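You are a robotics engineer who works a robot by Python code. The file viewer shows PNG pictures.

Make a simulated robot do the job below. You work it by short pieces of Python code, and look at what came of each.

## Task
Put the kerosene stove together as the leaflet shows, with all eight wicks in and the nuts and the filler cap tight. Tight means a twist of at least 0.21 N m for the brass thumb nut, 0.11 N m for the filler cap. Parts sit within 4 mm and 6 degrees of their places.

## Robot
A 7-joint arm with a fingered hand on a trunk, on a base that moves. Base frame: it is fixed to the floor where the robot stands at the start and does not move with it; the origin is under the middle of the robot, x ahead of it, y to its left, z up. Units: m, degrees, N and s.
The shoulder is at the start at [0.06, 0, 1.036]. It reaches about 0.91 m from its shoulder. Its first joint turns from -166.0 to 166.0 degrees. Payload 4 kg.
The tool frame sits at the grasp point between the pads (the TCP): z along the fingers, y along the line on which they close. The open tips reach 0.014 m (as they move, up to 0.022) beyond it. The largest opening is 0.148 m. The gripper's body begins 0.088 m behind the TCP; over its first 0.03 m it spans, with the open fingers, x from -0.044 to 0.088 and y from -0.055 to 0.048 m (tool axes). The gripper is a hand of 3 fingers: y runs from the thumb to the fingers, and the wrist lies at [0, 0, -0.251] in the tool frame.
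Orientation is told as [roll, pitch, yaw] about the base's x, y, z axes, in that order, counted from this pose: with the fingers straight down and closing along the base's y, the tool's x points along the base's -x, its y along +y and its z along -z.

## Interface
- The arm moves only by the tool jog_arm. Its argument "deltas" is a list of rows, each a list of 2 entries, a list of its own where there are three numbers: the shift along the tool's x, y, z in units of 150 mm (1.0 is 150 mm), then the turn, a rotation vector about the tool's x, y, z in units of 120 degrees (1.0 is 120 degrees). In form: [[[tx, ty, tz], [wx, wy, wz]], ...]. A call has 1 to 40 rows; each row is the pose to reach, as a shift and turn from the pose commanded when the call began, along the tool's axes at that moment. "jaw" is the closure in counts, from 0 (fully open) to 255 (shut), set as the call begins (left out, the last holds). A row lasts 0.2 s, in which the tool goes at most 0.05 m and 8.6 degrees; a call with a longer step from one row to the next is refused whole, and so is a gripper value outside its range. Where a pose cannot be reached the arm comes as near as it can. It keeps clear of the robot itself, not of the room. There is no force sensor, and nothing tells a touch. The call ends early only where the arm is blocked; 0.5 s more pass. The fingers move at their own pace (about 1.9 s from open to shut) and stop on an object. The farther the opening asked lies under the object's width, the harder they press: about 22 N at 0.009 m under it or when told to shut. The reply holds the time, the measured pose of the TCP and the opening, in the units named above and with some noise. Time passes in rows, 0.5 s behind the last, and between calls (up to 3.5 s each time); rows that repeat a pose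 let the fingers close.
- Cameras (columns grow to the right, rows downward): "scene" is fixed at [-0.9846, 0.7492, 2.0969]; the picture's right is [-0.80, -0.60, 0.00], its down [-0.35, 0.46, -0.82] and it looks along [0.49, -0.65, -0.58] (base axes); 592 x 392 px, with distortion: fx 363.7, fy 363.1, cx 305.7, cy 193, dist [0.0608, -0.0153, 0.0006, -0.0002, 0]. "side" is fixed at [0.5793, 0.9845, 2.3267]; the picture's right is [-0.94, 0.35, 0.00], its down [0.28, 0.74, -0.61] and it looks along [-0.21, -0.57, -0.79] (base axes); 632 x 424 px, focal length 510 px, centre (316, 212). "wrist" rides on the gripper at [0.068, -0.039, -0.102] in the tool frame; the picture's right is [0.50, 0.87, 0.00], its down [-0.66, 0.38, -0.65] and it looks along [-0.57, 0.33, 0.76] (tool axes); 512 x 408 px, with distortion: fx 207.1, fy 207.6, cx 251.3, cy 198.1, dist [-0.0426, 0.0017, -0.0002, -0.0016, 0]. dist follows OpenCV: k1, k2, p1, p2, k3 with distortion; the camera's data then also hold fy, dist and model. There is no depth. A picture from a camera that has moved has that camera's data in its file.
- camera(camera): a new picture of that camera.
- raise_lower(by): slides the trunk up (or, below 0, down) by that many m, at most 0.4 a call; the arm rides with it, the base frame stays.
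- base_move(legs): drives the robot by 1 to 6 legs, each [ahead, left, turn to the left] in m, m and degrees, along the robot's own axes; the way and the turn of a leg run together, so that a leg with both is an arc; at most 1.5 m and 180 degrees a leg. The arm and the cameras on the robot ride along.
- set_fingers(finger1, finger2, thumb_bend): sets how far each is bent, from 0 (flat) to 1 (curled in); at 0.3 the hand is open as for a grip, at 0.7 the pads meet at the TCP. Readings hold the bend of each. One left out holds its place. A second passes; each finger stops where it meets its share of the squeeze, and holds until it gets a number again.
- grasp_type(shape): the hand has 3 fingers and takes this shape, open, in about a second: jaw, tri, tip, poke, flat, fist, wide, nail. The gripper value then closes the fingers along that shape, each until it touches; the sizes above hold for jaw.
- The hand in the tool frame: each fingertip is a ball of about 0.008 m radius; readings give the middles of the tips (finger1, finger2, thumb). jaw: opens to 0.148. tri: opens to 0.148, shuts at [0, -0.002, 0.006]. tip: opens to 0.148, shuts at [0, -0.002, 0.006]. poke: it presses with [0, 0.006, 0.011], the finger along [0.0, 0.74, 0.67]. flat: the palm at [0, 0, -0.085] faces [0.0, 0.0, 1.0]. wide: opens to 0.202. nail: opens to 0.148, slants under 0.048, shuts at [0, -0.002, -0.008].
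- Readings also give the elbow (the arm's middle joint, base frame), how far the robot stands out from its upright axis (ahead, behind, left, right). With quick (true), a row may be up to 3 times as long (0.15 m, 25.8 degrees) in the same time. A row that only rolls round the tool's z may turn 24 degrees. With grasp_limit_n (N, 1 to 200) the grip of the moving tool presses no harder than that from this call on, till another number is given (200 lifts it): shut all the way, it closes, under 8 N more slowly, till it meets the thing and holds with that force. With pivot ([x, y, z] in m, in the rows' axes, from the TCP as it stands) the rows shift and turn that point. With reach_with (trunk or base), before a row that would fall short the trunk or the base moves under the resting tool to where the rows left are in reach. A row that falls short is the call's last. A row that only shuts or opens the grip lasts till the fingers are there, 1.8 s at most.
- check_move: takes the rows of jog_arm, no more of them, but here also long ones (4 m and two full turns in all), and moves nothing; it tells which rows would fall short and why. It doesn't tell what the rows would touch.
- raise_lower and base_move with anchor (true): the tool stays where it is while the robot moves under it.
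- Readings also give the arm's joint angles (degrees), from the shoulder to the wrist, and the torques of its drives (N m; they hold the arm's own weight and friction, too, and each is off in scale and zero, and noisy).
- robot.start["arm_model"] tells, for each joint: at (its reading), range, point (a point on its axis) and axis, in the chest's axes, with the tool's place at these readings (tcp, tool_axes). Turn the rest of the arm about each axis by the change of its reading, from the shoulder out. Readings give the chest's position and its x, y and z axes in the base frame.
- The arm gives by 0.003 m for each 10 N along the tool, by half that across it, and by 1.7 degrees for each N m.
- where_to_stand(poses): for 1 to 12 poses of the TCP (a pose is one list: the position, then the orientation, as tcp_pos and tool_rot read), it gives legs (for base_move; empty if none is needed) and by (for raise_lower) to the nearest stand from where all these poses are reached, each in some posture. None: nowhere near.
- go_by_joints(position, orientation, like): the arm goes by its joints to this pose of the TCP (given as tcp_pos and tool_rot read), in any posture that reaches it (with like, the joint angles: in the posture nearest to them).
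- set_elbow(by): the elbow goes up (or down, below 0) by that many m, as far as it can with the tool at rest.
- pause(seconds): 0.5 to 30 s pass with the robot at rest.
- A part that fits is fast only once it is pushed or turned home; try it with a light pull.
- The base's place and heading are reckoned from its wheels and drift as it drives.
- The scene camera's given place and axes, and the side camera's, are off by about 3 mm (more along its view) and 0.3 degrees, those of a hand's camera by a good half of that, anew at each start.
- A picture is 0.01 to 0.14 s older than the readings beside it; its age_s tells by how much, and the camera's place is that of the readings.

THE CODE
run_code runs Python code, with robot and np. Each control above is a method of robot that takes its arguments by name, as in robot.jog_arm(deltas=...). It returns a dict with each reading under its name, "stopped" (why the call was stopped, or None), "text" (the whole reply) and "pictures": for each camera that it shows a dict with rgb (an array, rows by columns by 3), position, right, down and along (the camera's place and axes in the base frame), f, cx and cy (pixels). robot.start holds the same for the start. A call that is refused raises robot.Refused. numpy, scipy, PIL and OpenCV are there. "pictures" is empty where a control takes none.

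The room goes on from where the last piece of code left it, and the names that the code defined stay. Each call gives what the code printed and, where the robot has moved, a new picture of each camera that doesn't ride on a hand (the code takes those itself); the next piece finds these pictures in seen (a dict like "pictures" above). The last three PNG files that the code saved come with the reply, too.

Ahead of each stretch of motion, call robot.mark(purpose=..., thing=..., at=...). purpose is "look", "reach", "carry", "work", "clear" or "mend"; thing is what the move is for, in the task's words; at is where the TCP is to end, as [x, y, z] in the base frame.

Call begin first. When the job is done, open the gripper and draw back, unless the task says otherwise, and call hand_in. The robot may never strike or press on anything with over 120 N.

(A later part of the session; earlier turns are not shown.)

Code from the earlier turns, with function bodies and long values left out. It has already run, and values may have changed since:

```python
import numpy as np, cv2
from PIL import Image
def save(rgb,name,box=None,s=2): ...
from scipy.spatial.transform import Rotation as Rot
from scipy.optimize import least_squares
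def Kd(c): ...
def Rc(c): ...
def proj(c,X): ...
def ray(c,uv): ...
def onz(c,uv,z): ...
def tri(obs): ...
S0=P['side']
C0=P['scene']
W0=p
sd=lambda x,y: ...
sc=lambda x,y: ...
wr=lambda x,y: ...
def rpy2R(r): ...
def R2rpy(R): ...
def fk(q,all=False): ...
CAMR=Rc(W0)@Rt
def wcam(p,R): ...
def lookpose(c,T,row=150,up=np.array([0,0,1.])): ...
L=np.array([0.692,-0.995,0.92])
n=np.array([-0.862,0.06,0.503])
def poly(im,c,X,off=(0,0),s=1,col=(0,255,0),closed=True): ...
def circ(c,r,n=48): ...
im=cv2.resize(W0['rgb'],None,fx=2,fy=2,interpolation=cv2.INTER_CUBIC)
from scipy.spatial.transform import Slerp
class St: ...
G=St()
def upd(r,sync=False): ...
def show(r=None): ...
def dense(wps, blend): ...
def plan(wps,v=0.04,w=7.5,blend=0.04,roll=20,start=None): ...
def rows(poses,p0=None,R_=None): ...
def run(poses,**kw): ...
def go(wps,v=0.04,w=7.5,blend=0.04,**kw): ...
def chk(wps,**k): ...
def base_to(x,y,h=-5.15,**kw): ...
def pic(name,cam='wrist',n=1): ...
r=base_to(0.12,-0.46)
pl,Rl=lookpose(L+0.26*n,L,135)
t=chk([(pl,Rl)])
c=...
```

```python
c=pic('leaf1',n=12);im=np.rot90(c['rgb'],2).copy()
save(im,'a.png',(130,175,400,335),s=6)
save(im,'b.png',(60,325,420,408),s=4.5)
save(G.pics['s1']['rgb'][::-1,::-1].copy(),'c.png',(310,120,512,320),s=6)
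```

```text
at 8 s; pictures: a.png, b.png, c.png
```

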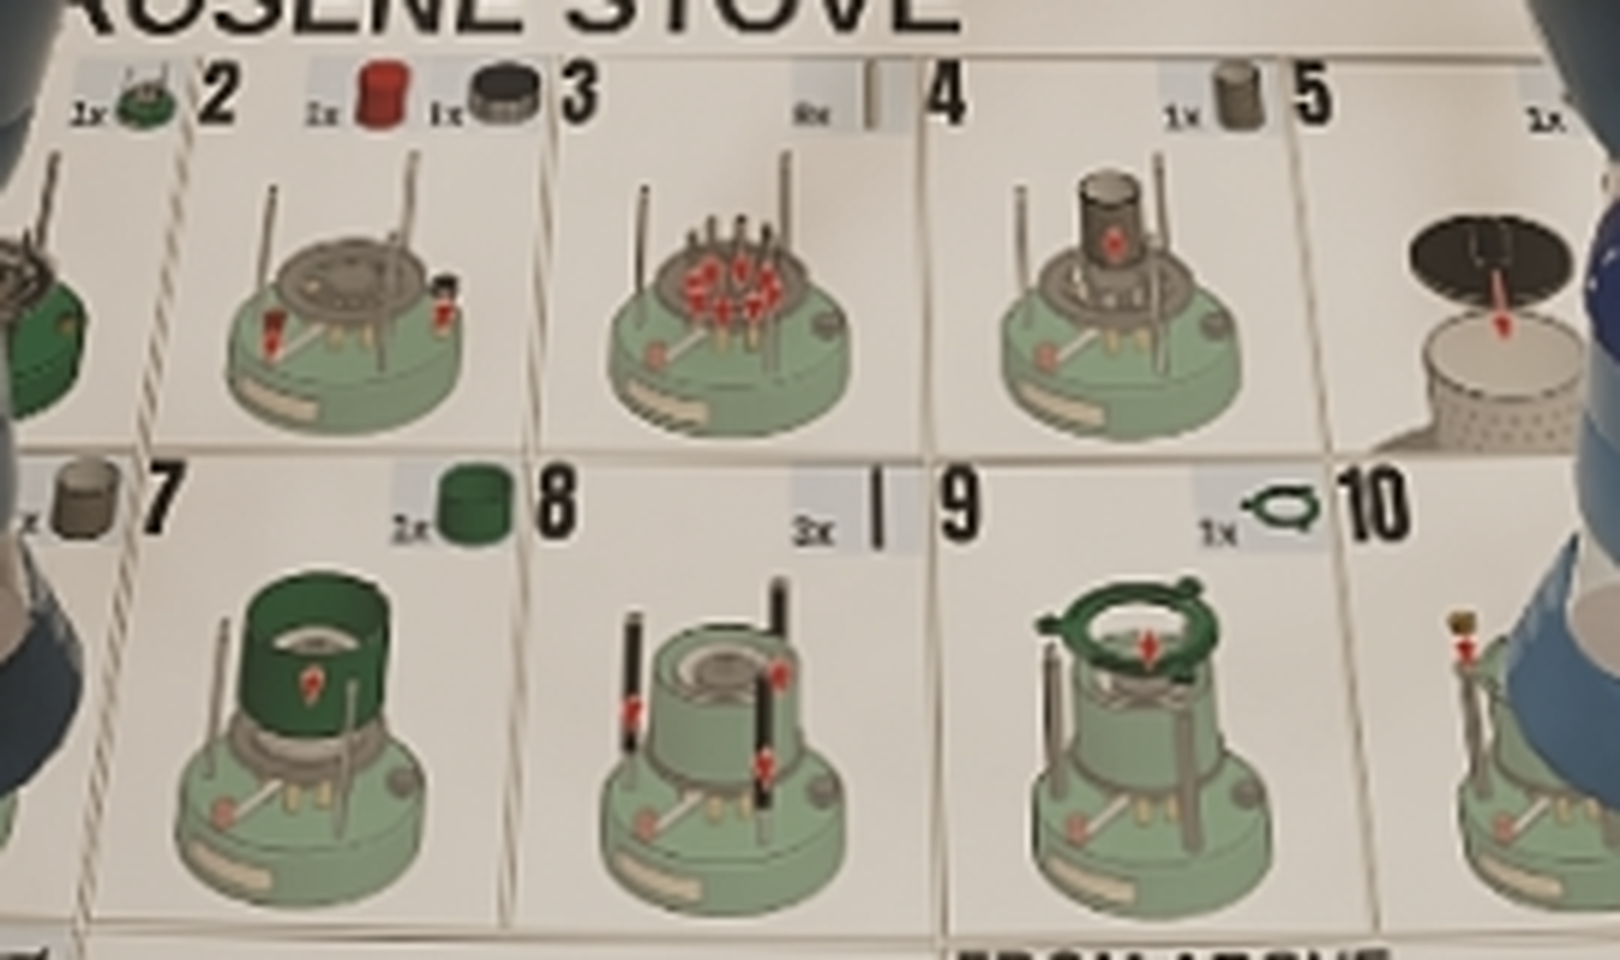

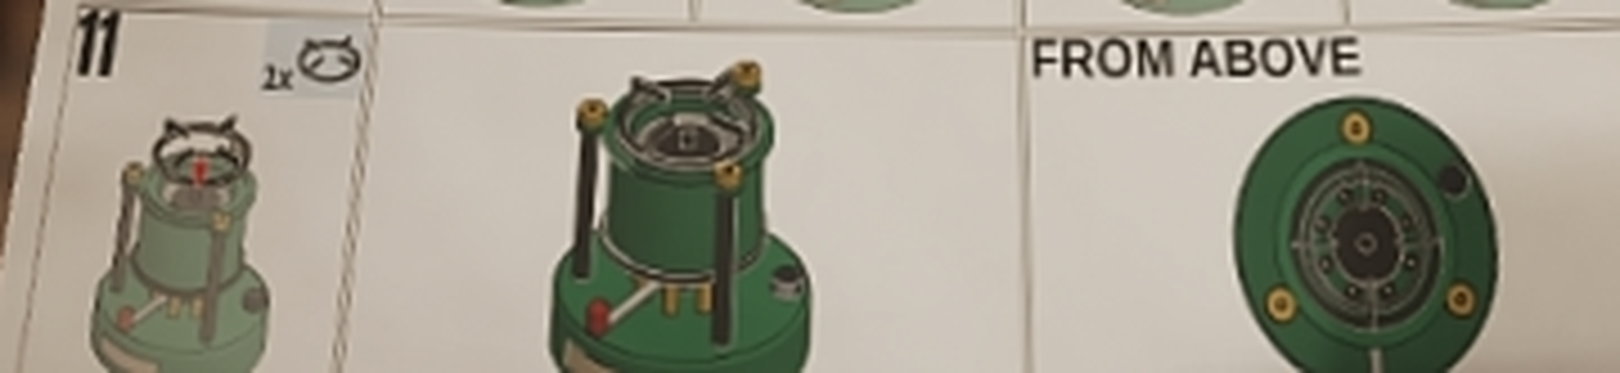

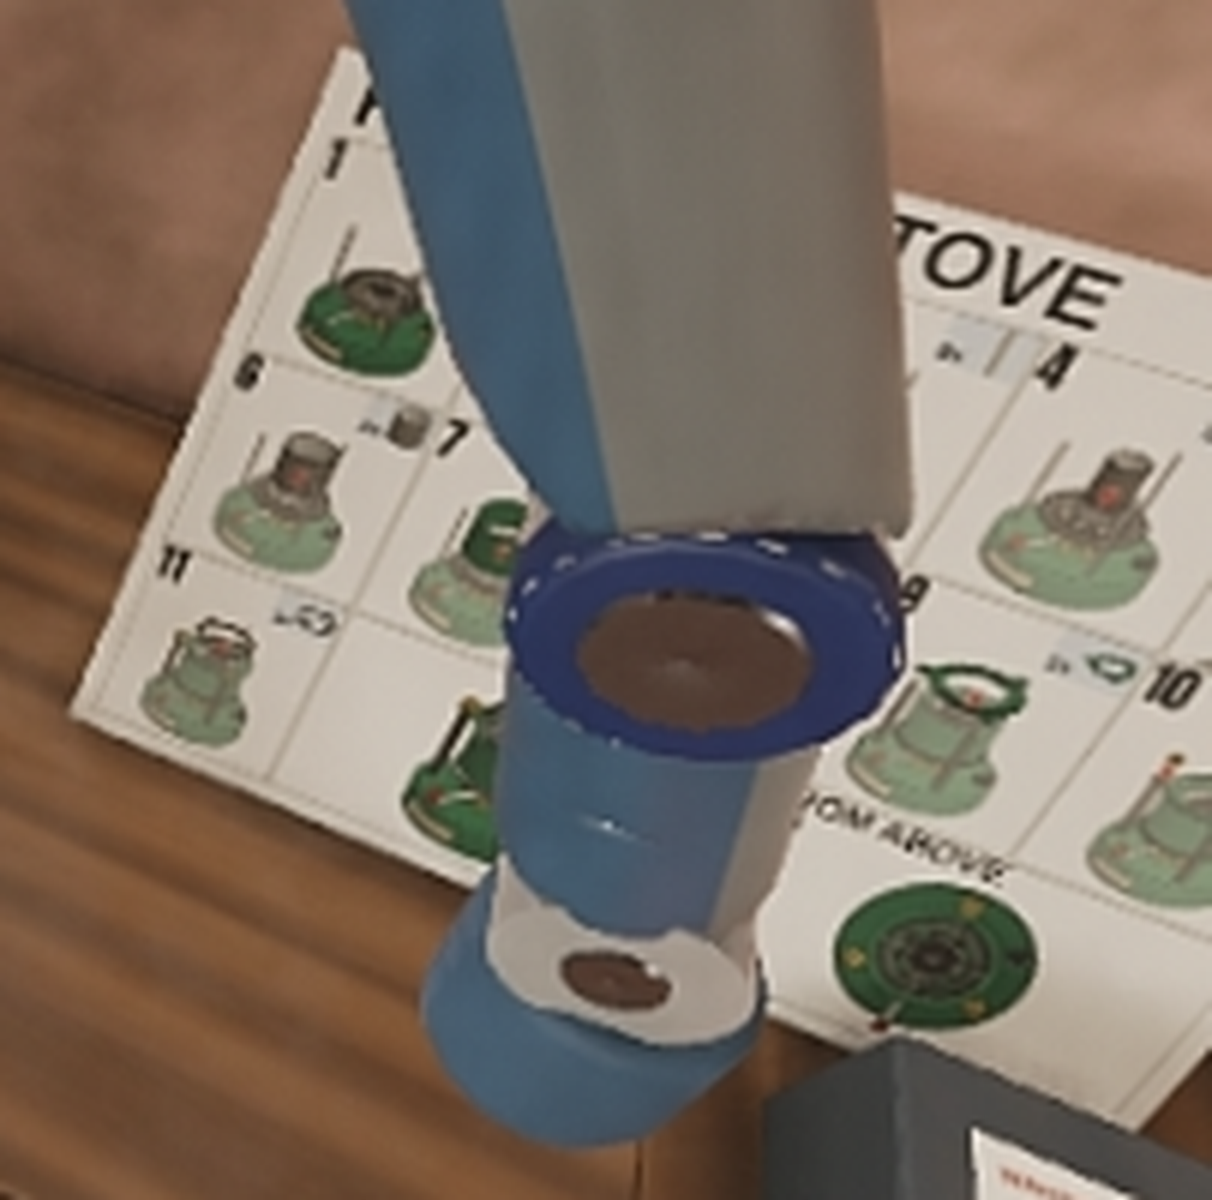

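```python
def crop(c,box,s,name,grid=10,draw=None):
    x0,y0,x1,y1=[int(b) for b in box]
    H,W=c['rgb'].shape[:2];x0=max(x0,0);y0=max(y0,0);x1=min(x1,W);y1=min(y1,H)
    im=cv2.resize(c['rgb'][y0:y1,x0:x1],None,fx=s,fy=s,interpolation=cv2.INTER_CUBIC)
    if grid:
        for x in range(-(-x0//grid)*grid,x1,grid):
            X=int((x-x0+.5)*s);cv2.line(im,(X,0),(X,8),(255,255,0),1)
            if (x//grid)%(1 if grid*s>=50 else 2)==0: cv2.putText(im,str(x),(X-12,20),0,.4,(255,255,0),1,cv2.LINE_AA)
        for y in range(-(-y0//grid)*grid,y1,grid):
            Y=int((y-y0+.5)*s);cv2.line(im,(0,Y),(8,Y),(255,255,0),1)
            if (y//grid)%(1 if grid*s>=50 else 2)==0: cv2.putText(im,str(y),(10,Y+4),0,.4,(255,255,0),1,cv2.LINE_AA)
    for d in (draw or []):
        X=np.atleast_2d(d[0]);col=d[1] if len(d)>1 else (0,255,255)
        if len(X)==1:
            u=((proj(c,X)[0]-(x0,y0)+.5)*s-.5).round().astype(int);cv2.drawMarker(im,tuple(int(a) for a in u),col,cv2.MARKER_CROSS,11,1)
        else: poly(im,c,X,(x0,y0),s,col,len(X)>8)
    if name: Image.fromarray(im).save(name)
    return im
def hcat(ims,name):
    H=max(i.shape[0] for i in ims)
    Image.fromarray(np.hstack([np.pad(i,((0,H-i.shape[0]),(0,6),(0,0))) for i in ims])).save(name)
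Sa=pic('sideA','side',12);Ca=pic('sceneA','scene',12)
hcat([crop(Sa,(105,120,200,205),7,None),crop(Ca,(195,130,255,195),9,None)],'a.png')
crop(Sa,(110,240,275,410),7,'b.png')
crop(Ca,(60,180,200,285),9,'c.png');
```

```text
at 8 s; pictures: a.png, b.png, c.png
```

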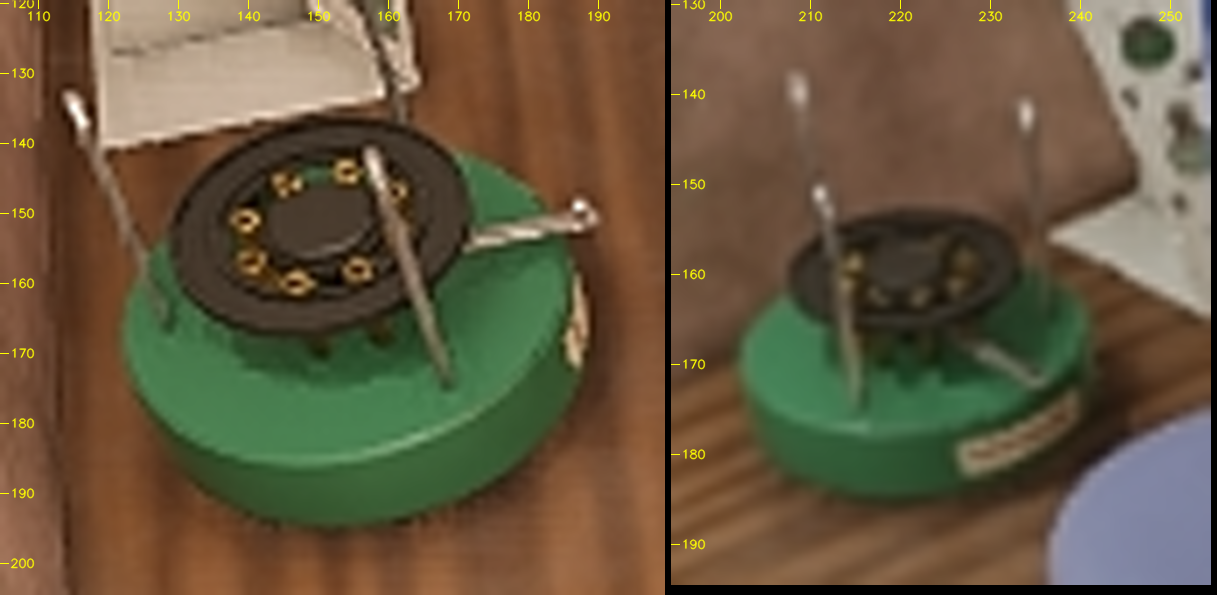

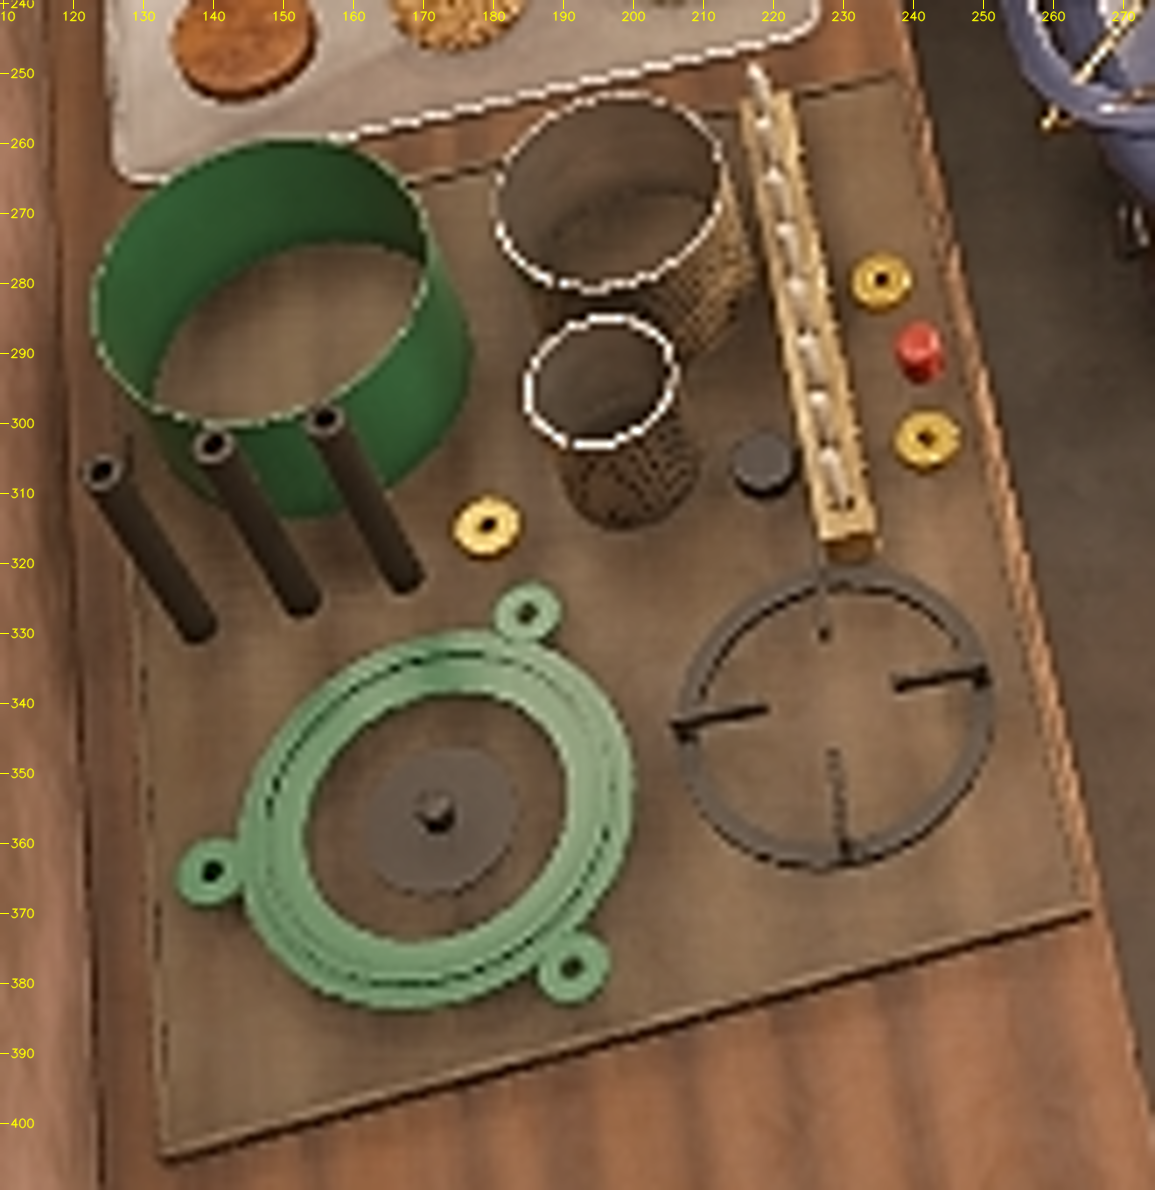

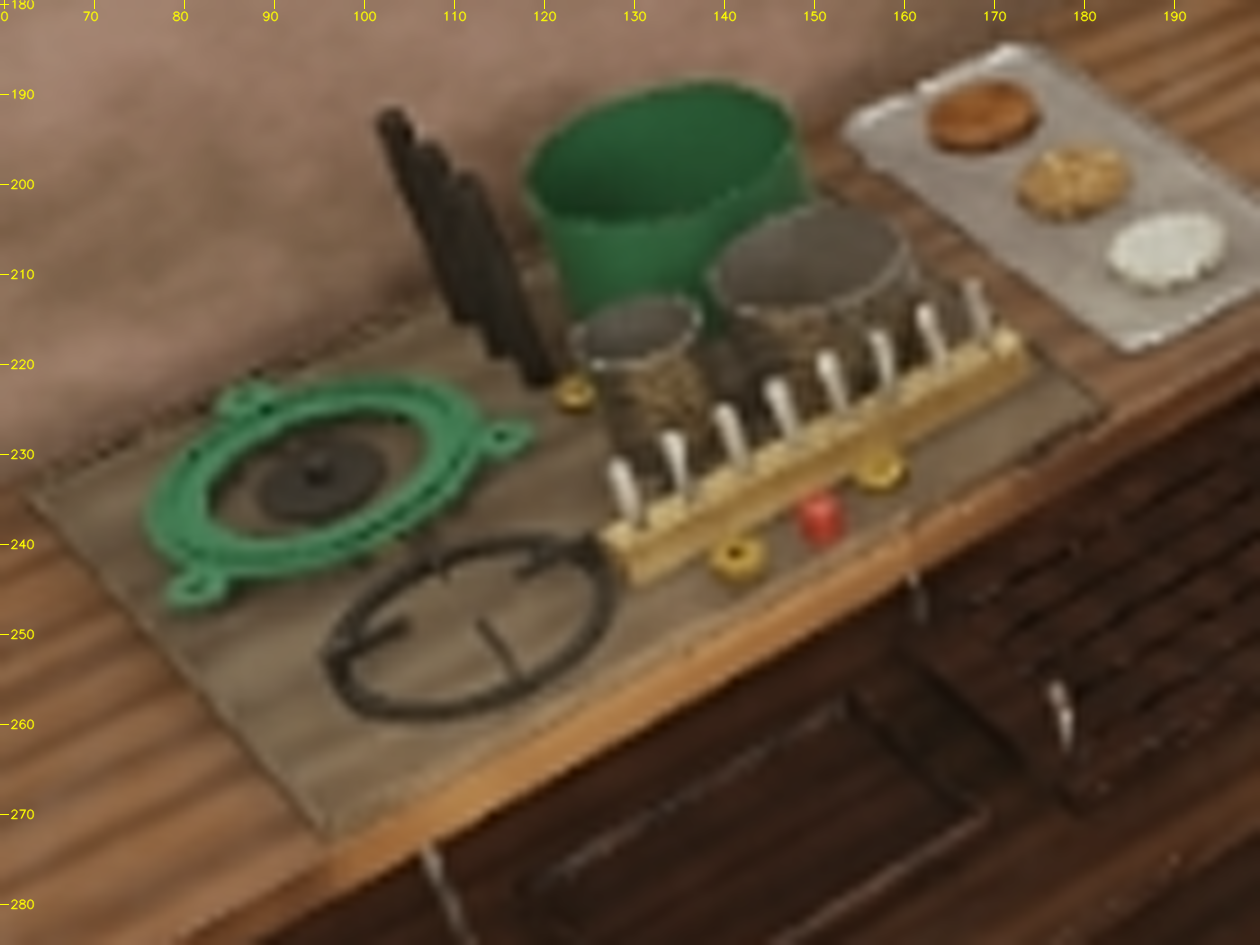

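```python
def px(box,s,x,y): return (box[0]+(x+.5)/s-.5,box[1]+(y+.5)/s-.5)
A1=lambda x,y:px((105,120),7,x,y);A2=lambda x,y:px((195,130),9,x-671,y)
B1=lambda x,y:px((110,240),7,x,y);B2=lambda x,y:px((60,180),9,x,y)
T={}
for nme,a,b in [('rod back top',A1(72,97),A2(797,78)),('rod back foot',A1(170,325),None),('rod left top',A1(372,152),A2(820,190)),('rod left foot',A1(448,385),A2(858,402)),('burner',A1(321,225),A2(904,268)),('lever',A1(583,215),A2(1038,380)),
  ('tube far',B1(103,470),B2(391,118)),('tube mid',B1(213,444),B2(428,150)),('tube near',B1(325,418),B2(466,183)),('nut3',B1(488,524),B2(574,393)),('nut1',B1(881,279),B2(880,466)),('nut2',B1(927,437),B2(737,553)),('knob',B1(918,345),B2(819,505)),
  ('drum',B1(260,282),B2(661,151)),('outer',B1(608,192),B2(808,257)),('inner',B1(602,382),B2(638,331)),('ear1',B1(527,611),B2(506,435)),('ear2',B1(211,871),B2(245,400)),('ear3',B1(571,967),B2(196,587)),('spreader',B1(434,805),B2(317,465)),('support',B1(835,715),B2(470,627)),('wick1',B1(755,68),B2(972,283)),('wick8',B1(827,455),B2(620,462))]:
    if b is None: continue
    X,e=tri([(Sa,a),(Ca,b)]);T[nme]=X;print(nme,X,e)
print('rod right top',onz(Ca,A2(1025,103),T['rod left top'][2]))
print('cap',onz(Sa,B1(763,461),0.805))
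print('drum r',np.linalg.norm(onz(Sa,B1(93,312),T['drum'][2])-onz(Sa,B1(428,250),T['drum'][2]))/2)
print('outer r',np.linalg.norm(onz(Sa,B1(494,210),T['outer'][2])-onz(Sa,B1(722,175),T['outer'][2]))/2)
print('inner r',np.linalg.norm(onz(Sa,B1(526,392),T['inner'][2])-onz(Sa,B1(677,370),T['inner'][2]))/2)
```

```text
rod back top [ 0.7919 -0.5594  1.0319] [array([-0.3, -1.1]), array([-0.2,  0.6])]
rod left top [ 0.6517 -0.4599  1.0329] [array([-0.2, -0.6]), array([-0.1,  0.3])]
rod left foot [ 0.6532 -0.4594  0.8605] [array([-0.4, -1.5]), array([-0.4,  0.8])]
burner [ 0.6946 -0.5495  0.9138] [array([-0.4, -1.3]), array([-0.3,  0.7])]
lever [ 0.5567 -0.5432  0.8763] [array([-0.2, -0.8]), array([-0.2,  0.5])]
tube far [0.8698 0.1143 0.9493] [array([-0.4, -1.3]), array([-0.5,  0.7])]
tube mid [0.8241 0.1175 0.9477] [array([-0.4, -1.2]), array([-0.5,  0.6])]
tube near [0.7769 0.1214 0.9467] [array([-0.4, -1.2]), array([-0.4,  0.6])]
nut3 [0.7343 0.1207 0.8102] [array([-0.2, -0.5]), array([-0.2,  0.3])]
nut1 [0.5291 0.0547 0.8106] [array([-0.4, -1.1]), array([-0.5,  0.7])]
nut2 [0.5308 0.1454 0.8088] [array([-0.3, -1. ]), array([-0.4,  0.6])]
knob [0.522  0.0985 0.8149] [array([-0.4, -1.2]), array([-0.5,  0.7])]
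drum [0.8018 0.002  0.8886] [array([-0.5, -1.6]), array([-0.6,  0.8])]
outer [0.6404 0.0081 0.8845] [array([-0.5, -1.4]), array([-0.5,  0.8])]
inner [0.6649 0.1037 0.8779] [array([-0.4, -1.2]), array([-0.5,  0.7])]
ear1 [0.7261 0.1687 0.8119] [array([-0.4, -1.1]), array([-0.5,  0.6])]
ear2 [0.8803 0.2415 0.8105] [array([-0.4, -1.2]), array([-0.5,  0.6])]
ear3 [0.7416 0.3384 0.8103] [array([-0.4, -1.2]), array([-0.6,  0.6])]
spreader [0.7826 0.2483 0.8155] [array([-0.4, -1.1]), array([-0.5,  0.5])]
support [0.6067 0.2614 0.7981] [array([-0.3, -0.9]), array([-0.4,  0.5])]
wick1 [ 0.5583 -0.0442  0.8716] [array([-0.3, -1. ]), array([-0.4,  0.6])]
wick8 [0.5777 0.1705 0.8691] [array([-0.5, -1.3]), array([-0.6,  0.7])]
rod right top [ 0.6389 -0.636   1.0329]
cap [0.6065 0.1325 0.805 ]
drum r 0.07591778352264843
outer r 0.05330389963730061
inner r 0.03414676671940147
at 8 s; pictures: none, as the robot has not moved
```

```python
D=lambda yaw:rpy2R([0,0,yaw])
w1=[([0.58,-0.86,1.08],rpy2R([8,-12,-15])),([0.69,-0.68,1.075],D(10))]
print(chk(w1))
robot.mark(purpose='look',thing='stove (filler neck, wick tubes)',at=[0.69,-0.68,1.075])
go(w1,blend=0.08);show()
c=pic('s2',n=6);save(c['rgb'],'a.png',s=3)
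```

```text
every row is in reach
fingertips at the last pose, as now bent (base frame): [[0.613, -0.651, 1.069], [0.753, -0.627, 1.069], [0.704, -0.76, 1.069]]
t 10.4 tcp [0.6895, -0.6783, 1.0748] [-0.1, -0.1, 10.1] w 0.1481 bend [0.3, 0.3, 0.3] 
  q [-4.7, 42.4, -41.1, 69.7, 27.0, 77.2, -139.6] tq [-0.04, -10.75, -2.5, -4.15, 0.13, 0.03, -0.07] base [0.1244, -0.4555, -5.0] cz 1.1354 stop None
at 10 s; pictures: scene, side, a.png
```

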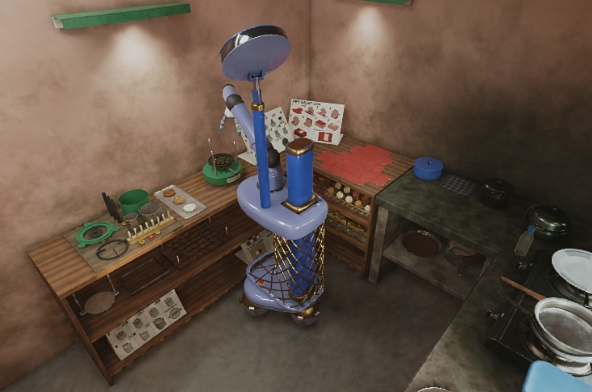

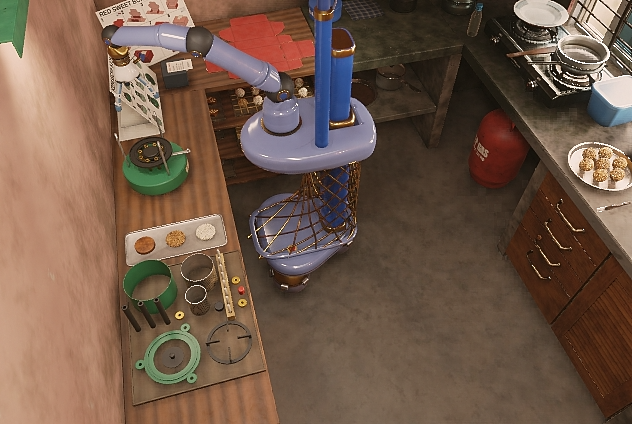

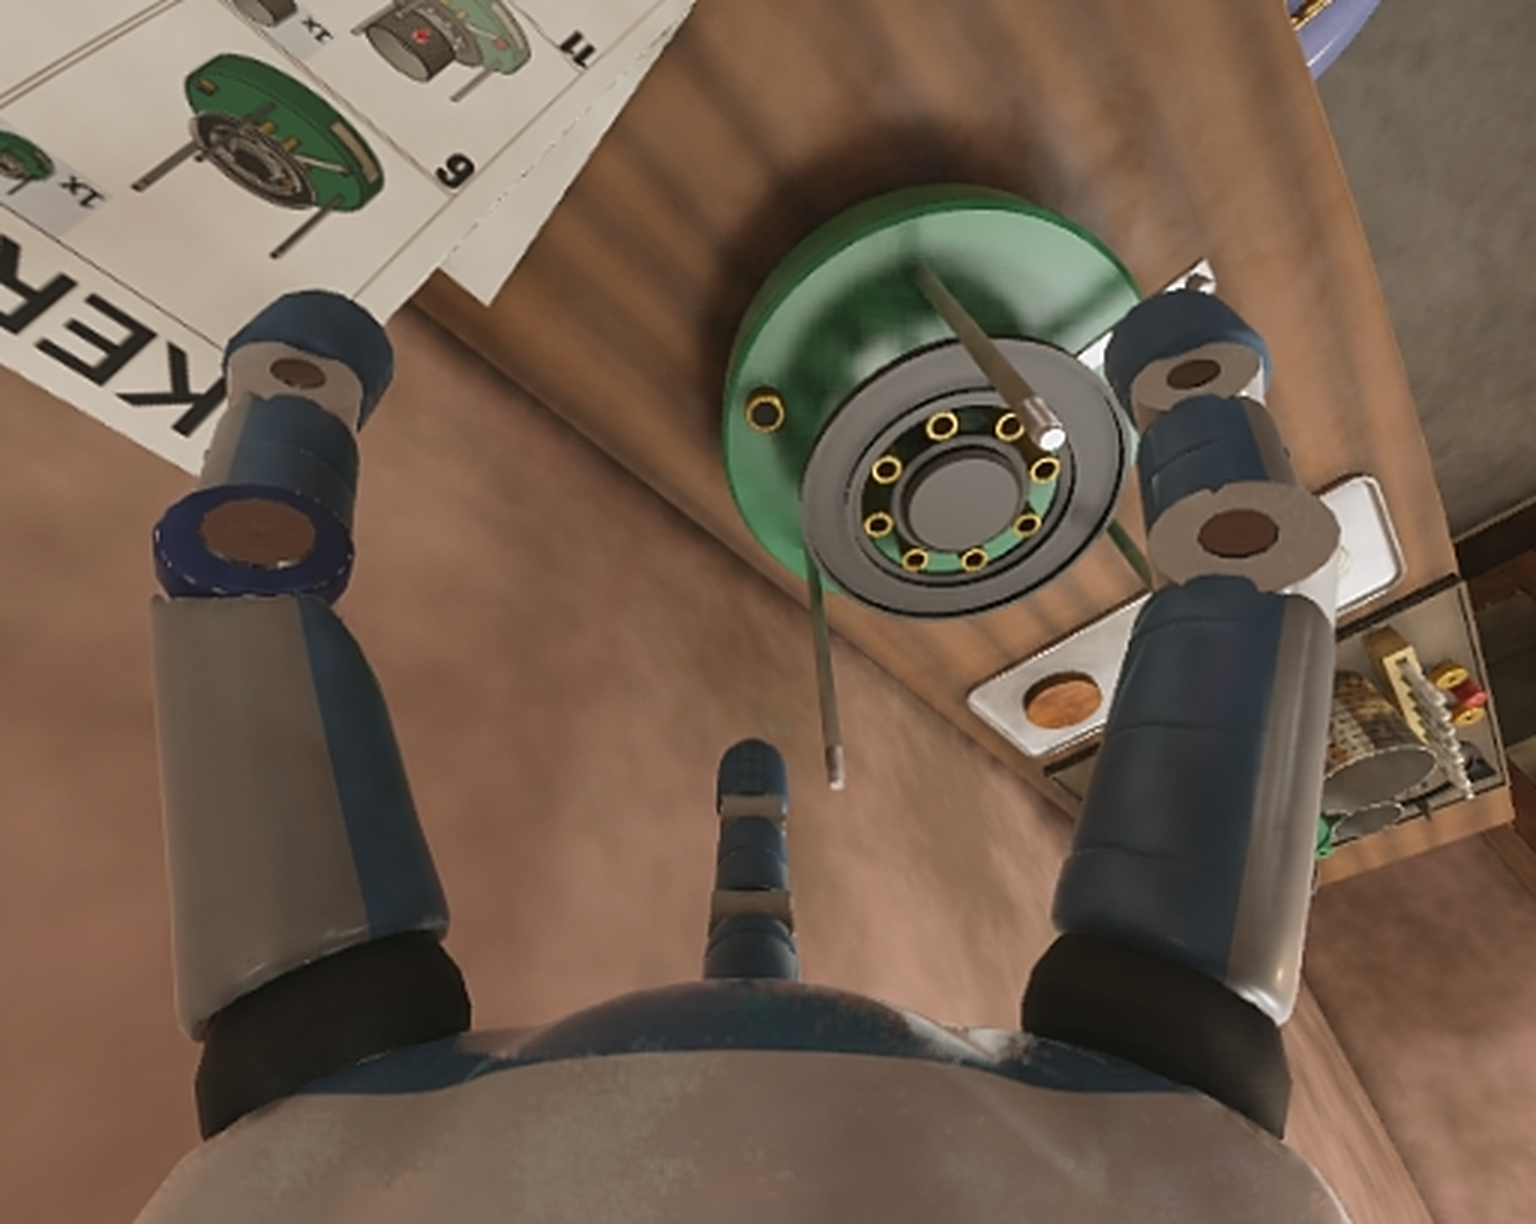

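```python
robot.mark(purpose='look',thing='stove (filler neck, wick tubes)',at=[0.60,-0.47,1.075])
go([([0.675,-0.58,1.072],D(-30))]);show()
c=pic('s3',n=6);crop(c,(130,0,390,250),5,'a.png')
go([([0.59,-0.47,1.072],D(-70))]);show()
c=pic('s4',n=6);crop(c,(130,0,390,290),5,'b.png')
crop(G.pics['s2'],(220,50,420,280),5,'c.png');
```

```text
t 12.2 tcp [0.6749, -0.5778, 1.0723] [-0.4, -0.1, -30.4] w 0.1481 bend [0.3, 0.3, 0.3] 
  q [-24.5, 37.4, -50.9, 83.8, 29.4, 72.7, -93.9] tq [0.44, -9.41, -2.93, -3.96, 0.08, -0.03, -0.07] base [0.1244, -0.4555, -5.0] cz 1.1347 stop None
t 14.2 tcp [0.5888, -0.4691, 1.0708] [0.0, -0.1, -70.2] w 0.1481 bend [0.3, 0.3, 0.3] 
  q [-59.2, 27.0, -70.1, 107.8, 28.1, 65.1, -46.2] tq [-0.88, -5.53, -2.95, -3.86, 0.07, -0.02, -0.1] base [0.1245, -0.4555, -5.0] cz 1.1346 stop None
at 14 s; pictures: scene, side, a.png, b.png, c.png
```

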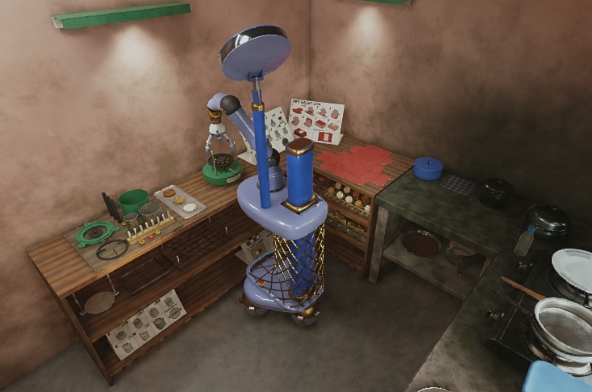

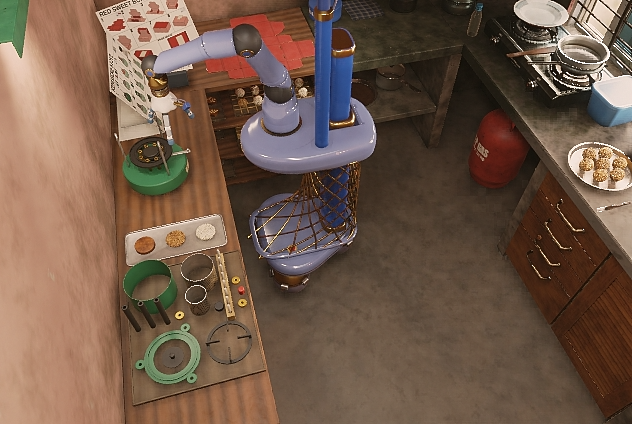

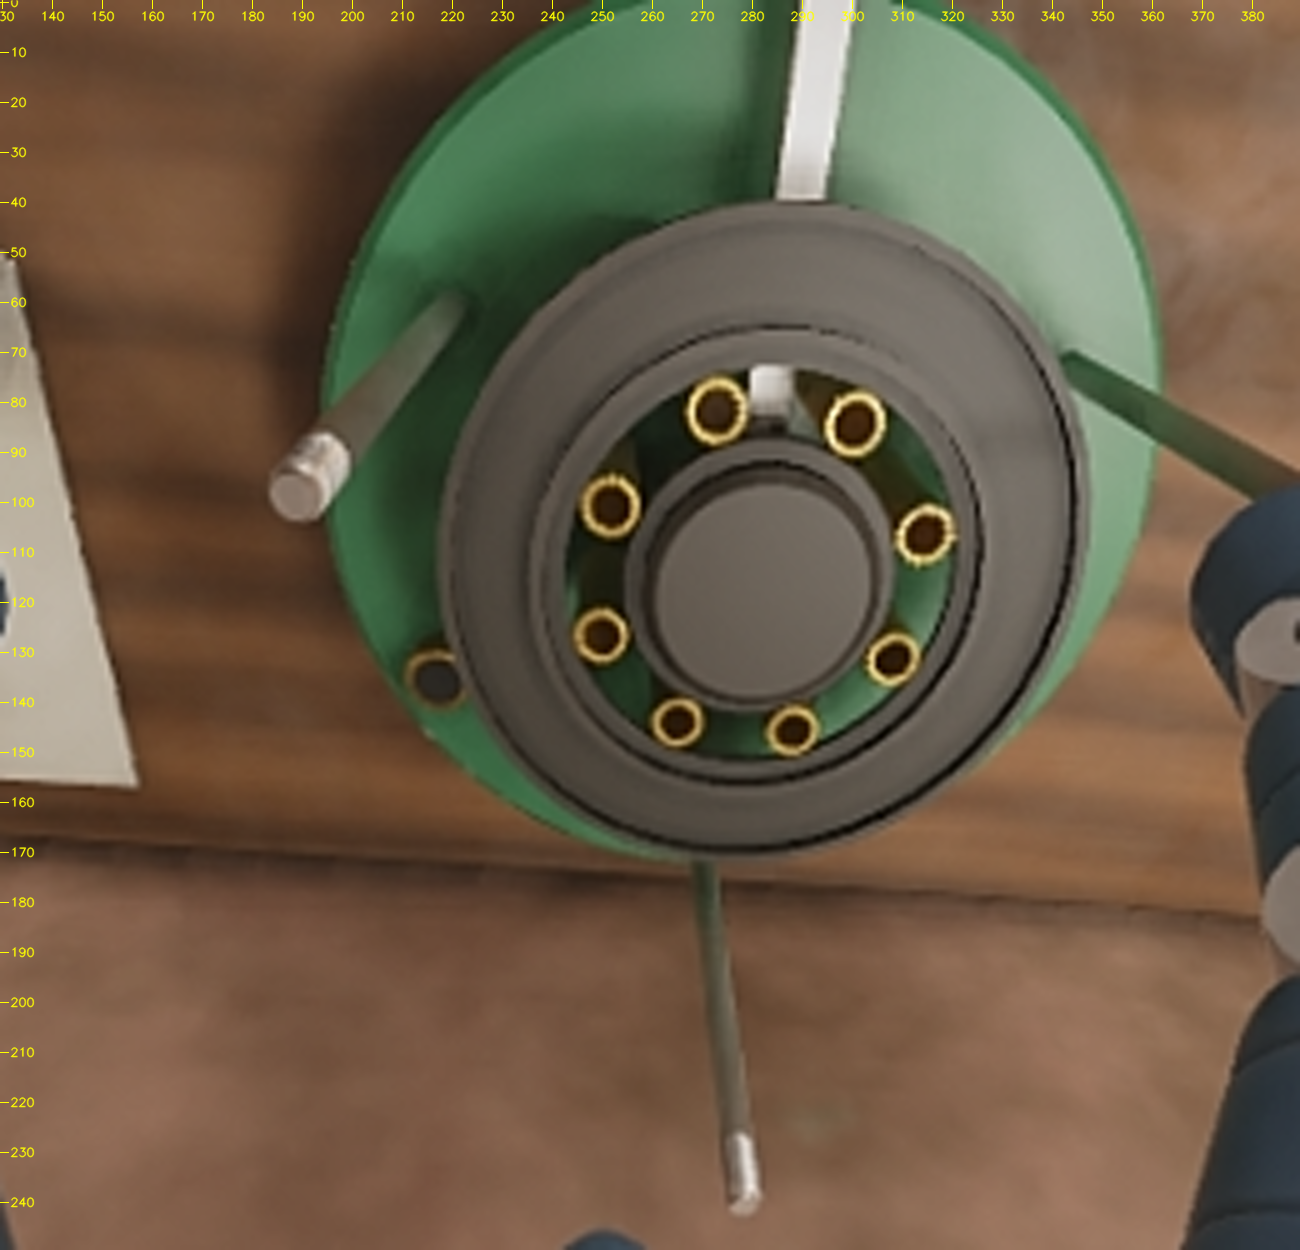

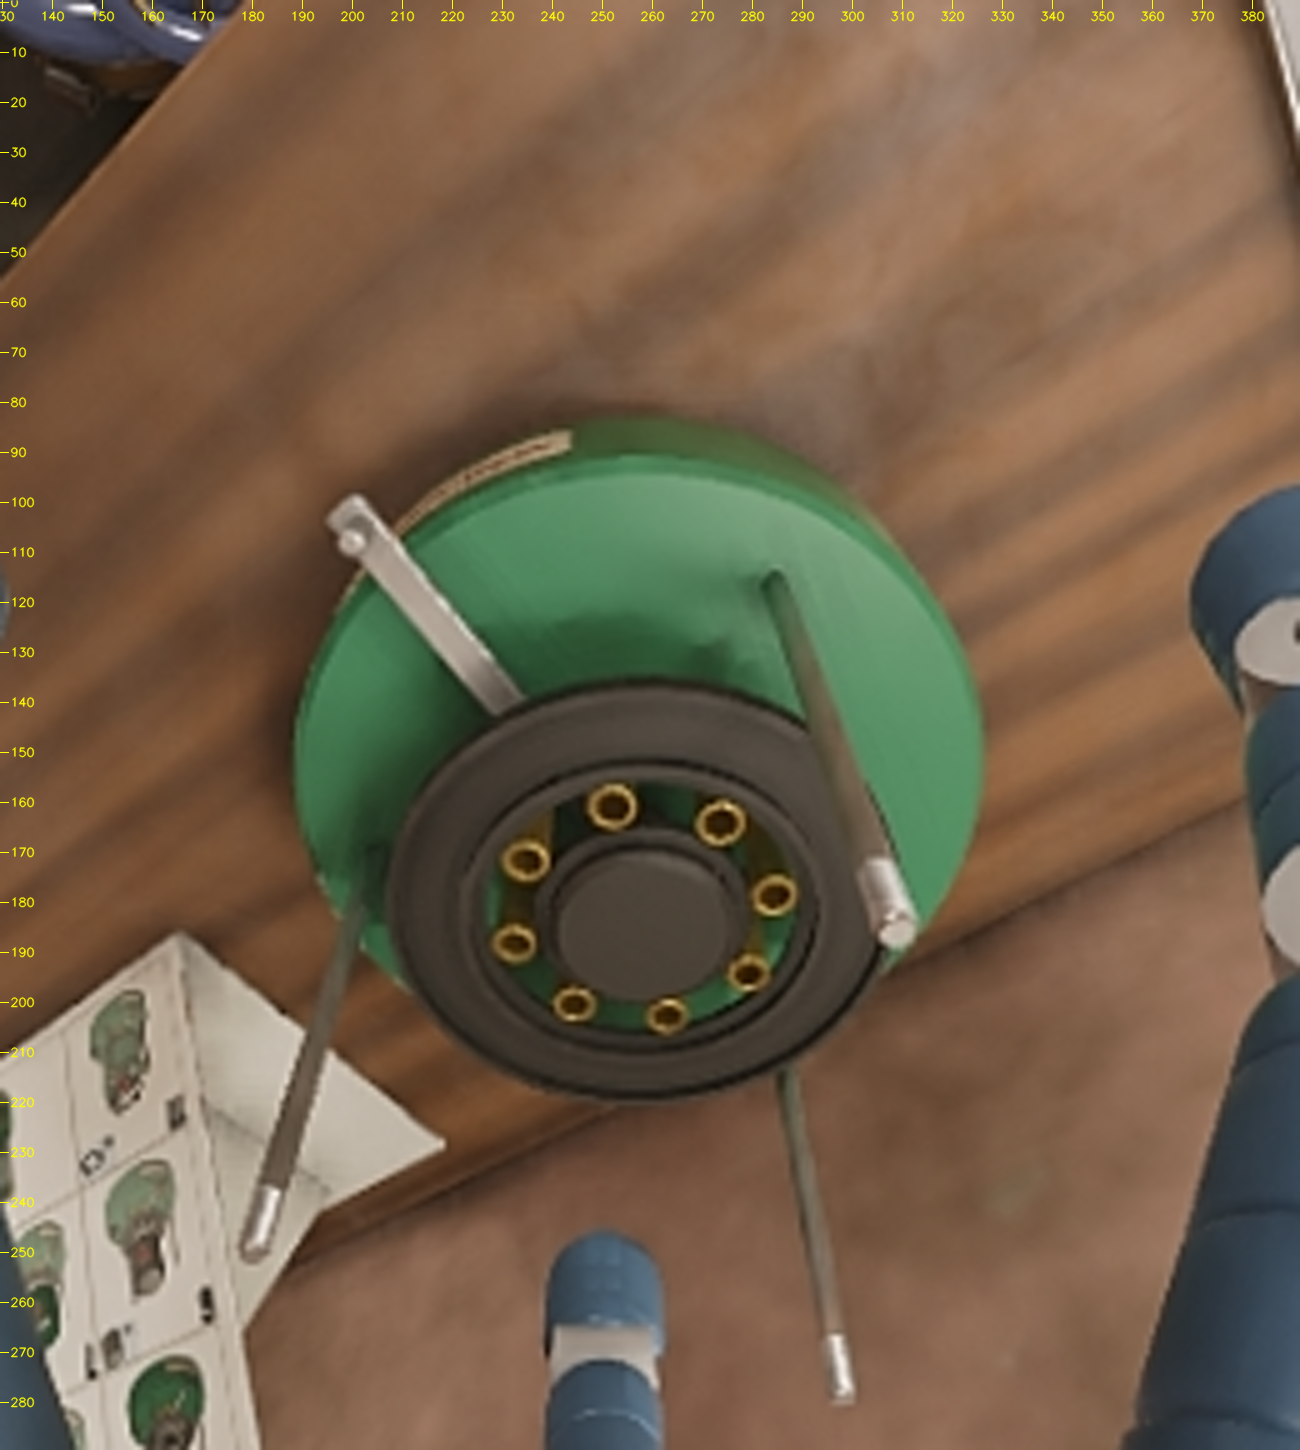

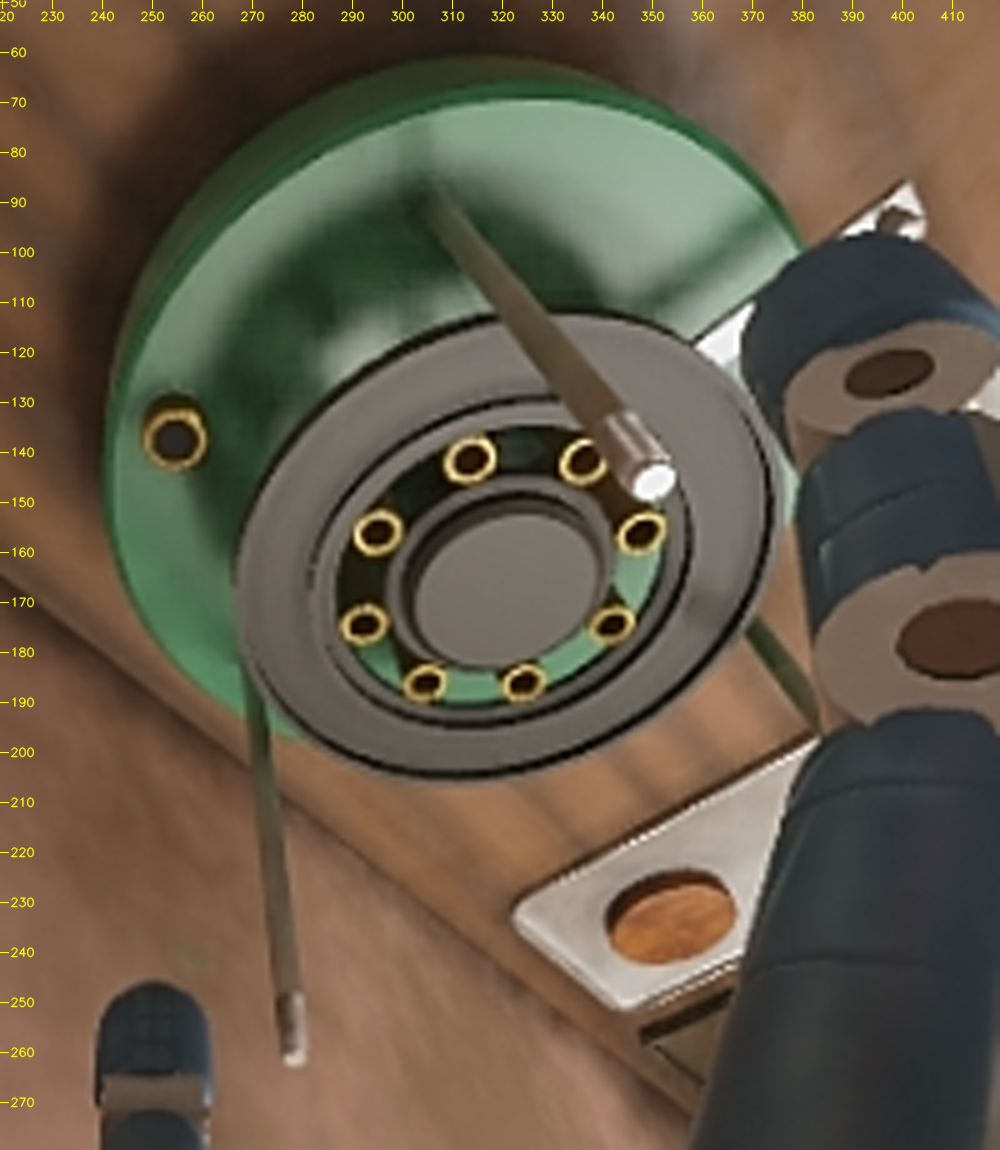

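```python
for i in range(4):
    r=robot.camera(camera='wrist');c=r['pictures']['wrist'];print(r.keys() if i==0 else '',c['position'],c['right'],c['along'])
rd={'s1':([0.3378,-0.7152,1.1745],[0,0,-4.9]),'leaf1':([0.5916,-0.9882,1.0139],[19.7,-30.3,-39.3]),'s2':([0.6895,-0.6783,1.0748],[-0.1,-0.1,10.1]),'s3':([0.6749,-0.5778,1.0723],[-0.4,-0.1,-30.4]),'s4':([0.5888,-0.4691,1.0708],[0,-0.1,-70.2])}
for k,(p_,o_) in rd.items():
    R_=rpy2R(o_);c=G.pics[k];print(k,R_.T@(c['position']-p_),np.degrees(Rot.from_matrix((Rc(c)@R_).T@CAMR).as_rotvec()))
def ringc(c,uv,r=5.):
    # centre of a brass ring: fit ellipse-shaped ridge
    im=c['rgb'].astype(np.float32);Y=(im[...,0]-im[...,2])+0.5*im[...,0]
    from scipy.ndimage import map_coordinates
    u=np.array(uv,float)
    for it in range(3):
        a=np.linspace(0,2*np.pi,24,endpoint=False);rr=np.linspace(r*.45,r*1.45,30)
        V=map_coordinates(Y,[u[1]+np.outer(np.sin(a),rr),u[0]+np.outer(np.cos(a),rr)],order=3)
        rk=rr[V.argmax(1)];pts=u+np.c_[rk*np.cos(a),rk*np.sin(a)]
        u=np.array(cv2.fitEllipse(pts.astype(np.float32))[0])
    return u
f3=lambda x,y:px((130,0),5,x,y);f2=lambda x,y:px((220,50),5,x,y)
# tubes k: angle = yaw0+22.5+45k (0 = toward back rod)
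ob={'s3':{'t0':f3(792,729),'t1':f3(893,659),'t2':f3(925,535),'t3':f3(854,424),'t4':f3(717,411),'t5':f3(610,506),'t6':f3(601,635),'t7':f3(677,722),'neck':f3(437,678),'rodR':f3(297,494),'rodB':f3(744,1202)},
 's4':{'t0':f3(748,973),'t1':f3(774,894),'t2':f3(720,821),'t3':f3(612,806),'t4':f3(526,861),'t5':f3(514,943),'t6':f3(574,1004),'t7':f3(667,1015),'rodL':f3(896,932),'rodR':f3(254,1248),'rodB':f3(843,1394),'pin':f3(353,541)},
 's2':{'t0':f2(425,683),'t1':f2(523,682),'t2':f2(611,624),'t3':f2(641,533),'t5':f2(469,460),'t6':f2(378,532),'t7':f2(364,624),'neck':f2(175,439),'rodR':f2(654,481),'rodB':f2(295,1058)}}
for k in ob:
    for j in ob[k]:
        if j[0]=='t': 
            u=ringc(G.pics[k],ob[k][j],5 if k=='s3' else 4);ob[k][j]=u
for j in ['t0','t1','t2','t3','t4','t5','t6','t7','neck','rodR','rodB']:
    print(j,*tri([(G.pics[k],ob[k][j]) for k in ob if j in ob[k]]))
```

```text
dict_keys(['stopped', 'text', 'taken', 'pictures']) [ 0.5291 -0.4188  1.1741] [0.6428 0.766  0.0008] [ 0.5022 -0.4206 -0.7556]
 [ 0.5291 -0.4188  1.1741] [0.6428 0.766  0.0008] [ 0.5022 -0.4206 -0.7556]
 [ 0.5291 -0.4188  1.1741] [0.6428 0.766  0.0008] [ 0.5022 -0.4206 -0.7556]
 [ 0.5291 -0.4188  1.1741] [0.6428 0.766  0.0008] [ 0.5022 -0.4206 -0.7556]
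s1 [ 0.0688 -0.0384 -0.1021] [0.0084 0.0633 0.0139]
leaf1 [ 0.0665 -0.0379 -0.1032] [-0.0503  0.0548 -0.0011]
s2 [ 0.0674 -0.0393 -0.1031] [ 0.1232  0.0759 -0.0358]
s3 [ 0.0684 -0.0406 -0.1037] [-0.0833 -0.016  -0.0613]
s4 [ 0.0674 -0.0391 -0.1034] [-0.0348  0.0649 -0.2325]
t0 [ 0.7324 -0.5269  0.9046] [array([0.1, 0.4]), array([0. , 0.1]), array([ 0.2, -0.4])]
t1 [ 0.711  -0.5019  0.9047] [array([0.1, 0.5]), array([0.1, 0.1]), array([ 0.2, -0.4])]
t2 [ 0.6781 -0.4992  0.9049] [array([0. , 0.6]), array([0.1, 0. ]), array([ 0.3, -0.5])]
t3 [ 0.653  -0.5205  0.9048] [array([0.1, 0.7]), array([0.1, 0.1]), array([ 0.4, -0.6])]
t4 [ 0.6498 -0.5534  0.905 ] [array([0.1, 0.4]), array([-0.3, -0.1])]
t5 [ 0.6717 -0.5785  0.9049] [array([0.2, 0.7]), array([0., 0.]), array([ 0.3, -0.6])]
t6 [ 0.7046 -0.5813  0.9049] [array([0.2, 0.6]), array([0.1, 0.1]), array([ 0.3, -0.6])]
t7 [ 0.7298 -0.5599  0.9046] [array([0.2, 0.4]), array([0. , 0.1]), array([ 0.2, -0.5])]
neck [ 0.7346 -0.6341  0.8647] [array([0.2, 0.8]), array([ 0.3, -0.7])]
rodR [ 0.6356 -0.6204  1.0261] [array([1.2, 0.6]), array([0.1, 0.6]), array([ 0.3, -1.3])]
rodB [ 0.7893 -0.5479  1.0264] [array([0.1, 0.1]), array([0.2, 0.5]), array([ 0.1, -0.7])]
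at 14 s; pictures: none, as the robot has not moved
```

```python
CAMP=np.array([0.068,-0.039,-0.102]);
Ms=[Rc(G.pics[k])@rpy2R(o_) for k,(p_,o_) in rd.items()]+[Rc(W0)@rpy2R([0,0,0.1])]
CAMR=Rot.from_matrix(Ms).mean().as_matrix();print(CAMR)
print(np.mean([rpy2R(o_).T@(G.pics[k]['position']-p_) for k,(p_,o_) in rd.items()],0))
def corr(c,d):
    # d: shift (cam axes, m) and turn (cam axes, rad)
    e=dict(c);M=Rc(c);e['position']=np.array(c['position'])+M.T@d[:3]
    M2=Rot.from_rotvec(d[3:6]).as_matrix().T@M;e['right'],e['down'],e['along']=M2;return e
def stove_pts(s):
    cx,cy,yw,rt,zt,rr,zr,nr,na,nz=s[:10];o={}
    pol=lambda r,a,z:np.array([cx+r*np.cos(np.radians(yw+a)),cy+r*np.sin(np.radians(yw+a)),z])
    for k in range(8): o['t%d'%k]=pol(rt,22.5+45*k,zt)
    o['rodB']=pol(rr,0,zr);o['rodL']=pol(rr,120,zr);o['rodR']=pol(rr,240,zr);o['neck']=pol(nr,na,nz)
    return o
def res(x):
    o=stove_pts(x[6:]);r=[]
    for k in ob:
        c=corr(G.pics[k],x[:6])
        for j,uv in ob[k].items():
            if j in o: r+=list((proj(c,o[j])[0]-uv)/(0.12 if j[0]=='t' else 0.4))
    return np.r_[r,x[:3]/0.002,x[3:6]/np.radians(0.2)]
x0=np.r_[np.zeros(6),0.691,-0.54,-4.5,0.043,0.905,0.098,1.026,0.103,-60,0.865]
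s=least_squares(res,x0,x_scale='jac');x=s.x
sg=np.sqrt(np.diag(np.linalg.inv(s.jac.T@s.jac)))
print(x[:3]*1000,np.degrees(x[3:6]),x[6:]);print(sg[:3]*1000,np.degrees(sg[3:6]),sg[6:]);print(np.round(s.fun,1))
CAL=x[:6].copy();SV=x[6:].copy()
c=G.pics['s3'];hcat([crop(c,(70,90,140,210),7,None),crop(c,(225,235,275,335),7,None),crop(c,(360,90,450,210),7,None)],'a.png')
```

```text
[[ 0.5003  0.8659 -0.001 ]
 [-0.6554  0.3779 -0.654 ]
 [-0.5659  0.3279  0.7565]]
[ 0.0677 -0.0391 -0.1031]
[2.0592 2.3039 1.9166] [-0.1299  0.0042  0.0799] [  0.6926  -0.5389  -4.7224   0.0424   0.9098   0.0963   1.0293   0.1017 -60.4726   0.8697]
[0.3166 1.3263 1.5359] [0.0851 0.0539 0.0684] [0.0001 0.0001 0.0758 0.0001 0.0021 0.0002 0.002  0.0005 0.4572 0.0028]
[ 0.1 -0.2  0.3  0.   0.1 -0.2 -0.3  0.1 -0.2  0.7 -0.3  0.3  0.1 -0.3  0.7 -0.2  0.1  0.5  0.1  0.1 -0.4 -1.1 -0.3  0.6  0.5  0.2  0.3 -0.6  0.6  0.4 -0.8
 -0.5 -0.5 -0.3 -0.  -0.5 -0.3  0.2  0.6 -0.3 -0.3  2.4 -0.2  0.7 -0.4 -0.  -0.6  0.2 -0.1 -0.2  0.3 -0.3  0.2  0.2  0.8 -0.2  0.   0.4  0.3 -0.5 -0.9  0.
 -0.1 -1.4  1.   1.2  1.  -0.6  0.   0.4]
at 14 s; pictures: a.png
```

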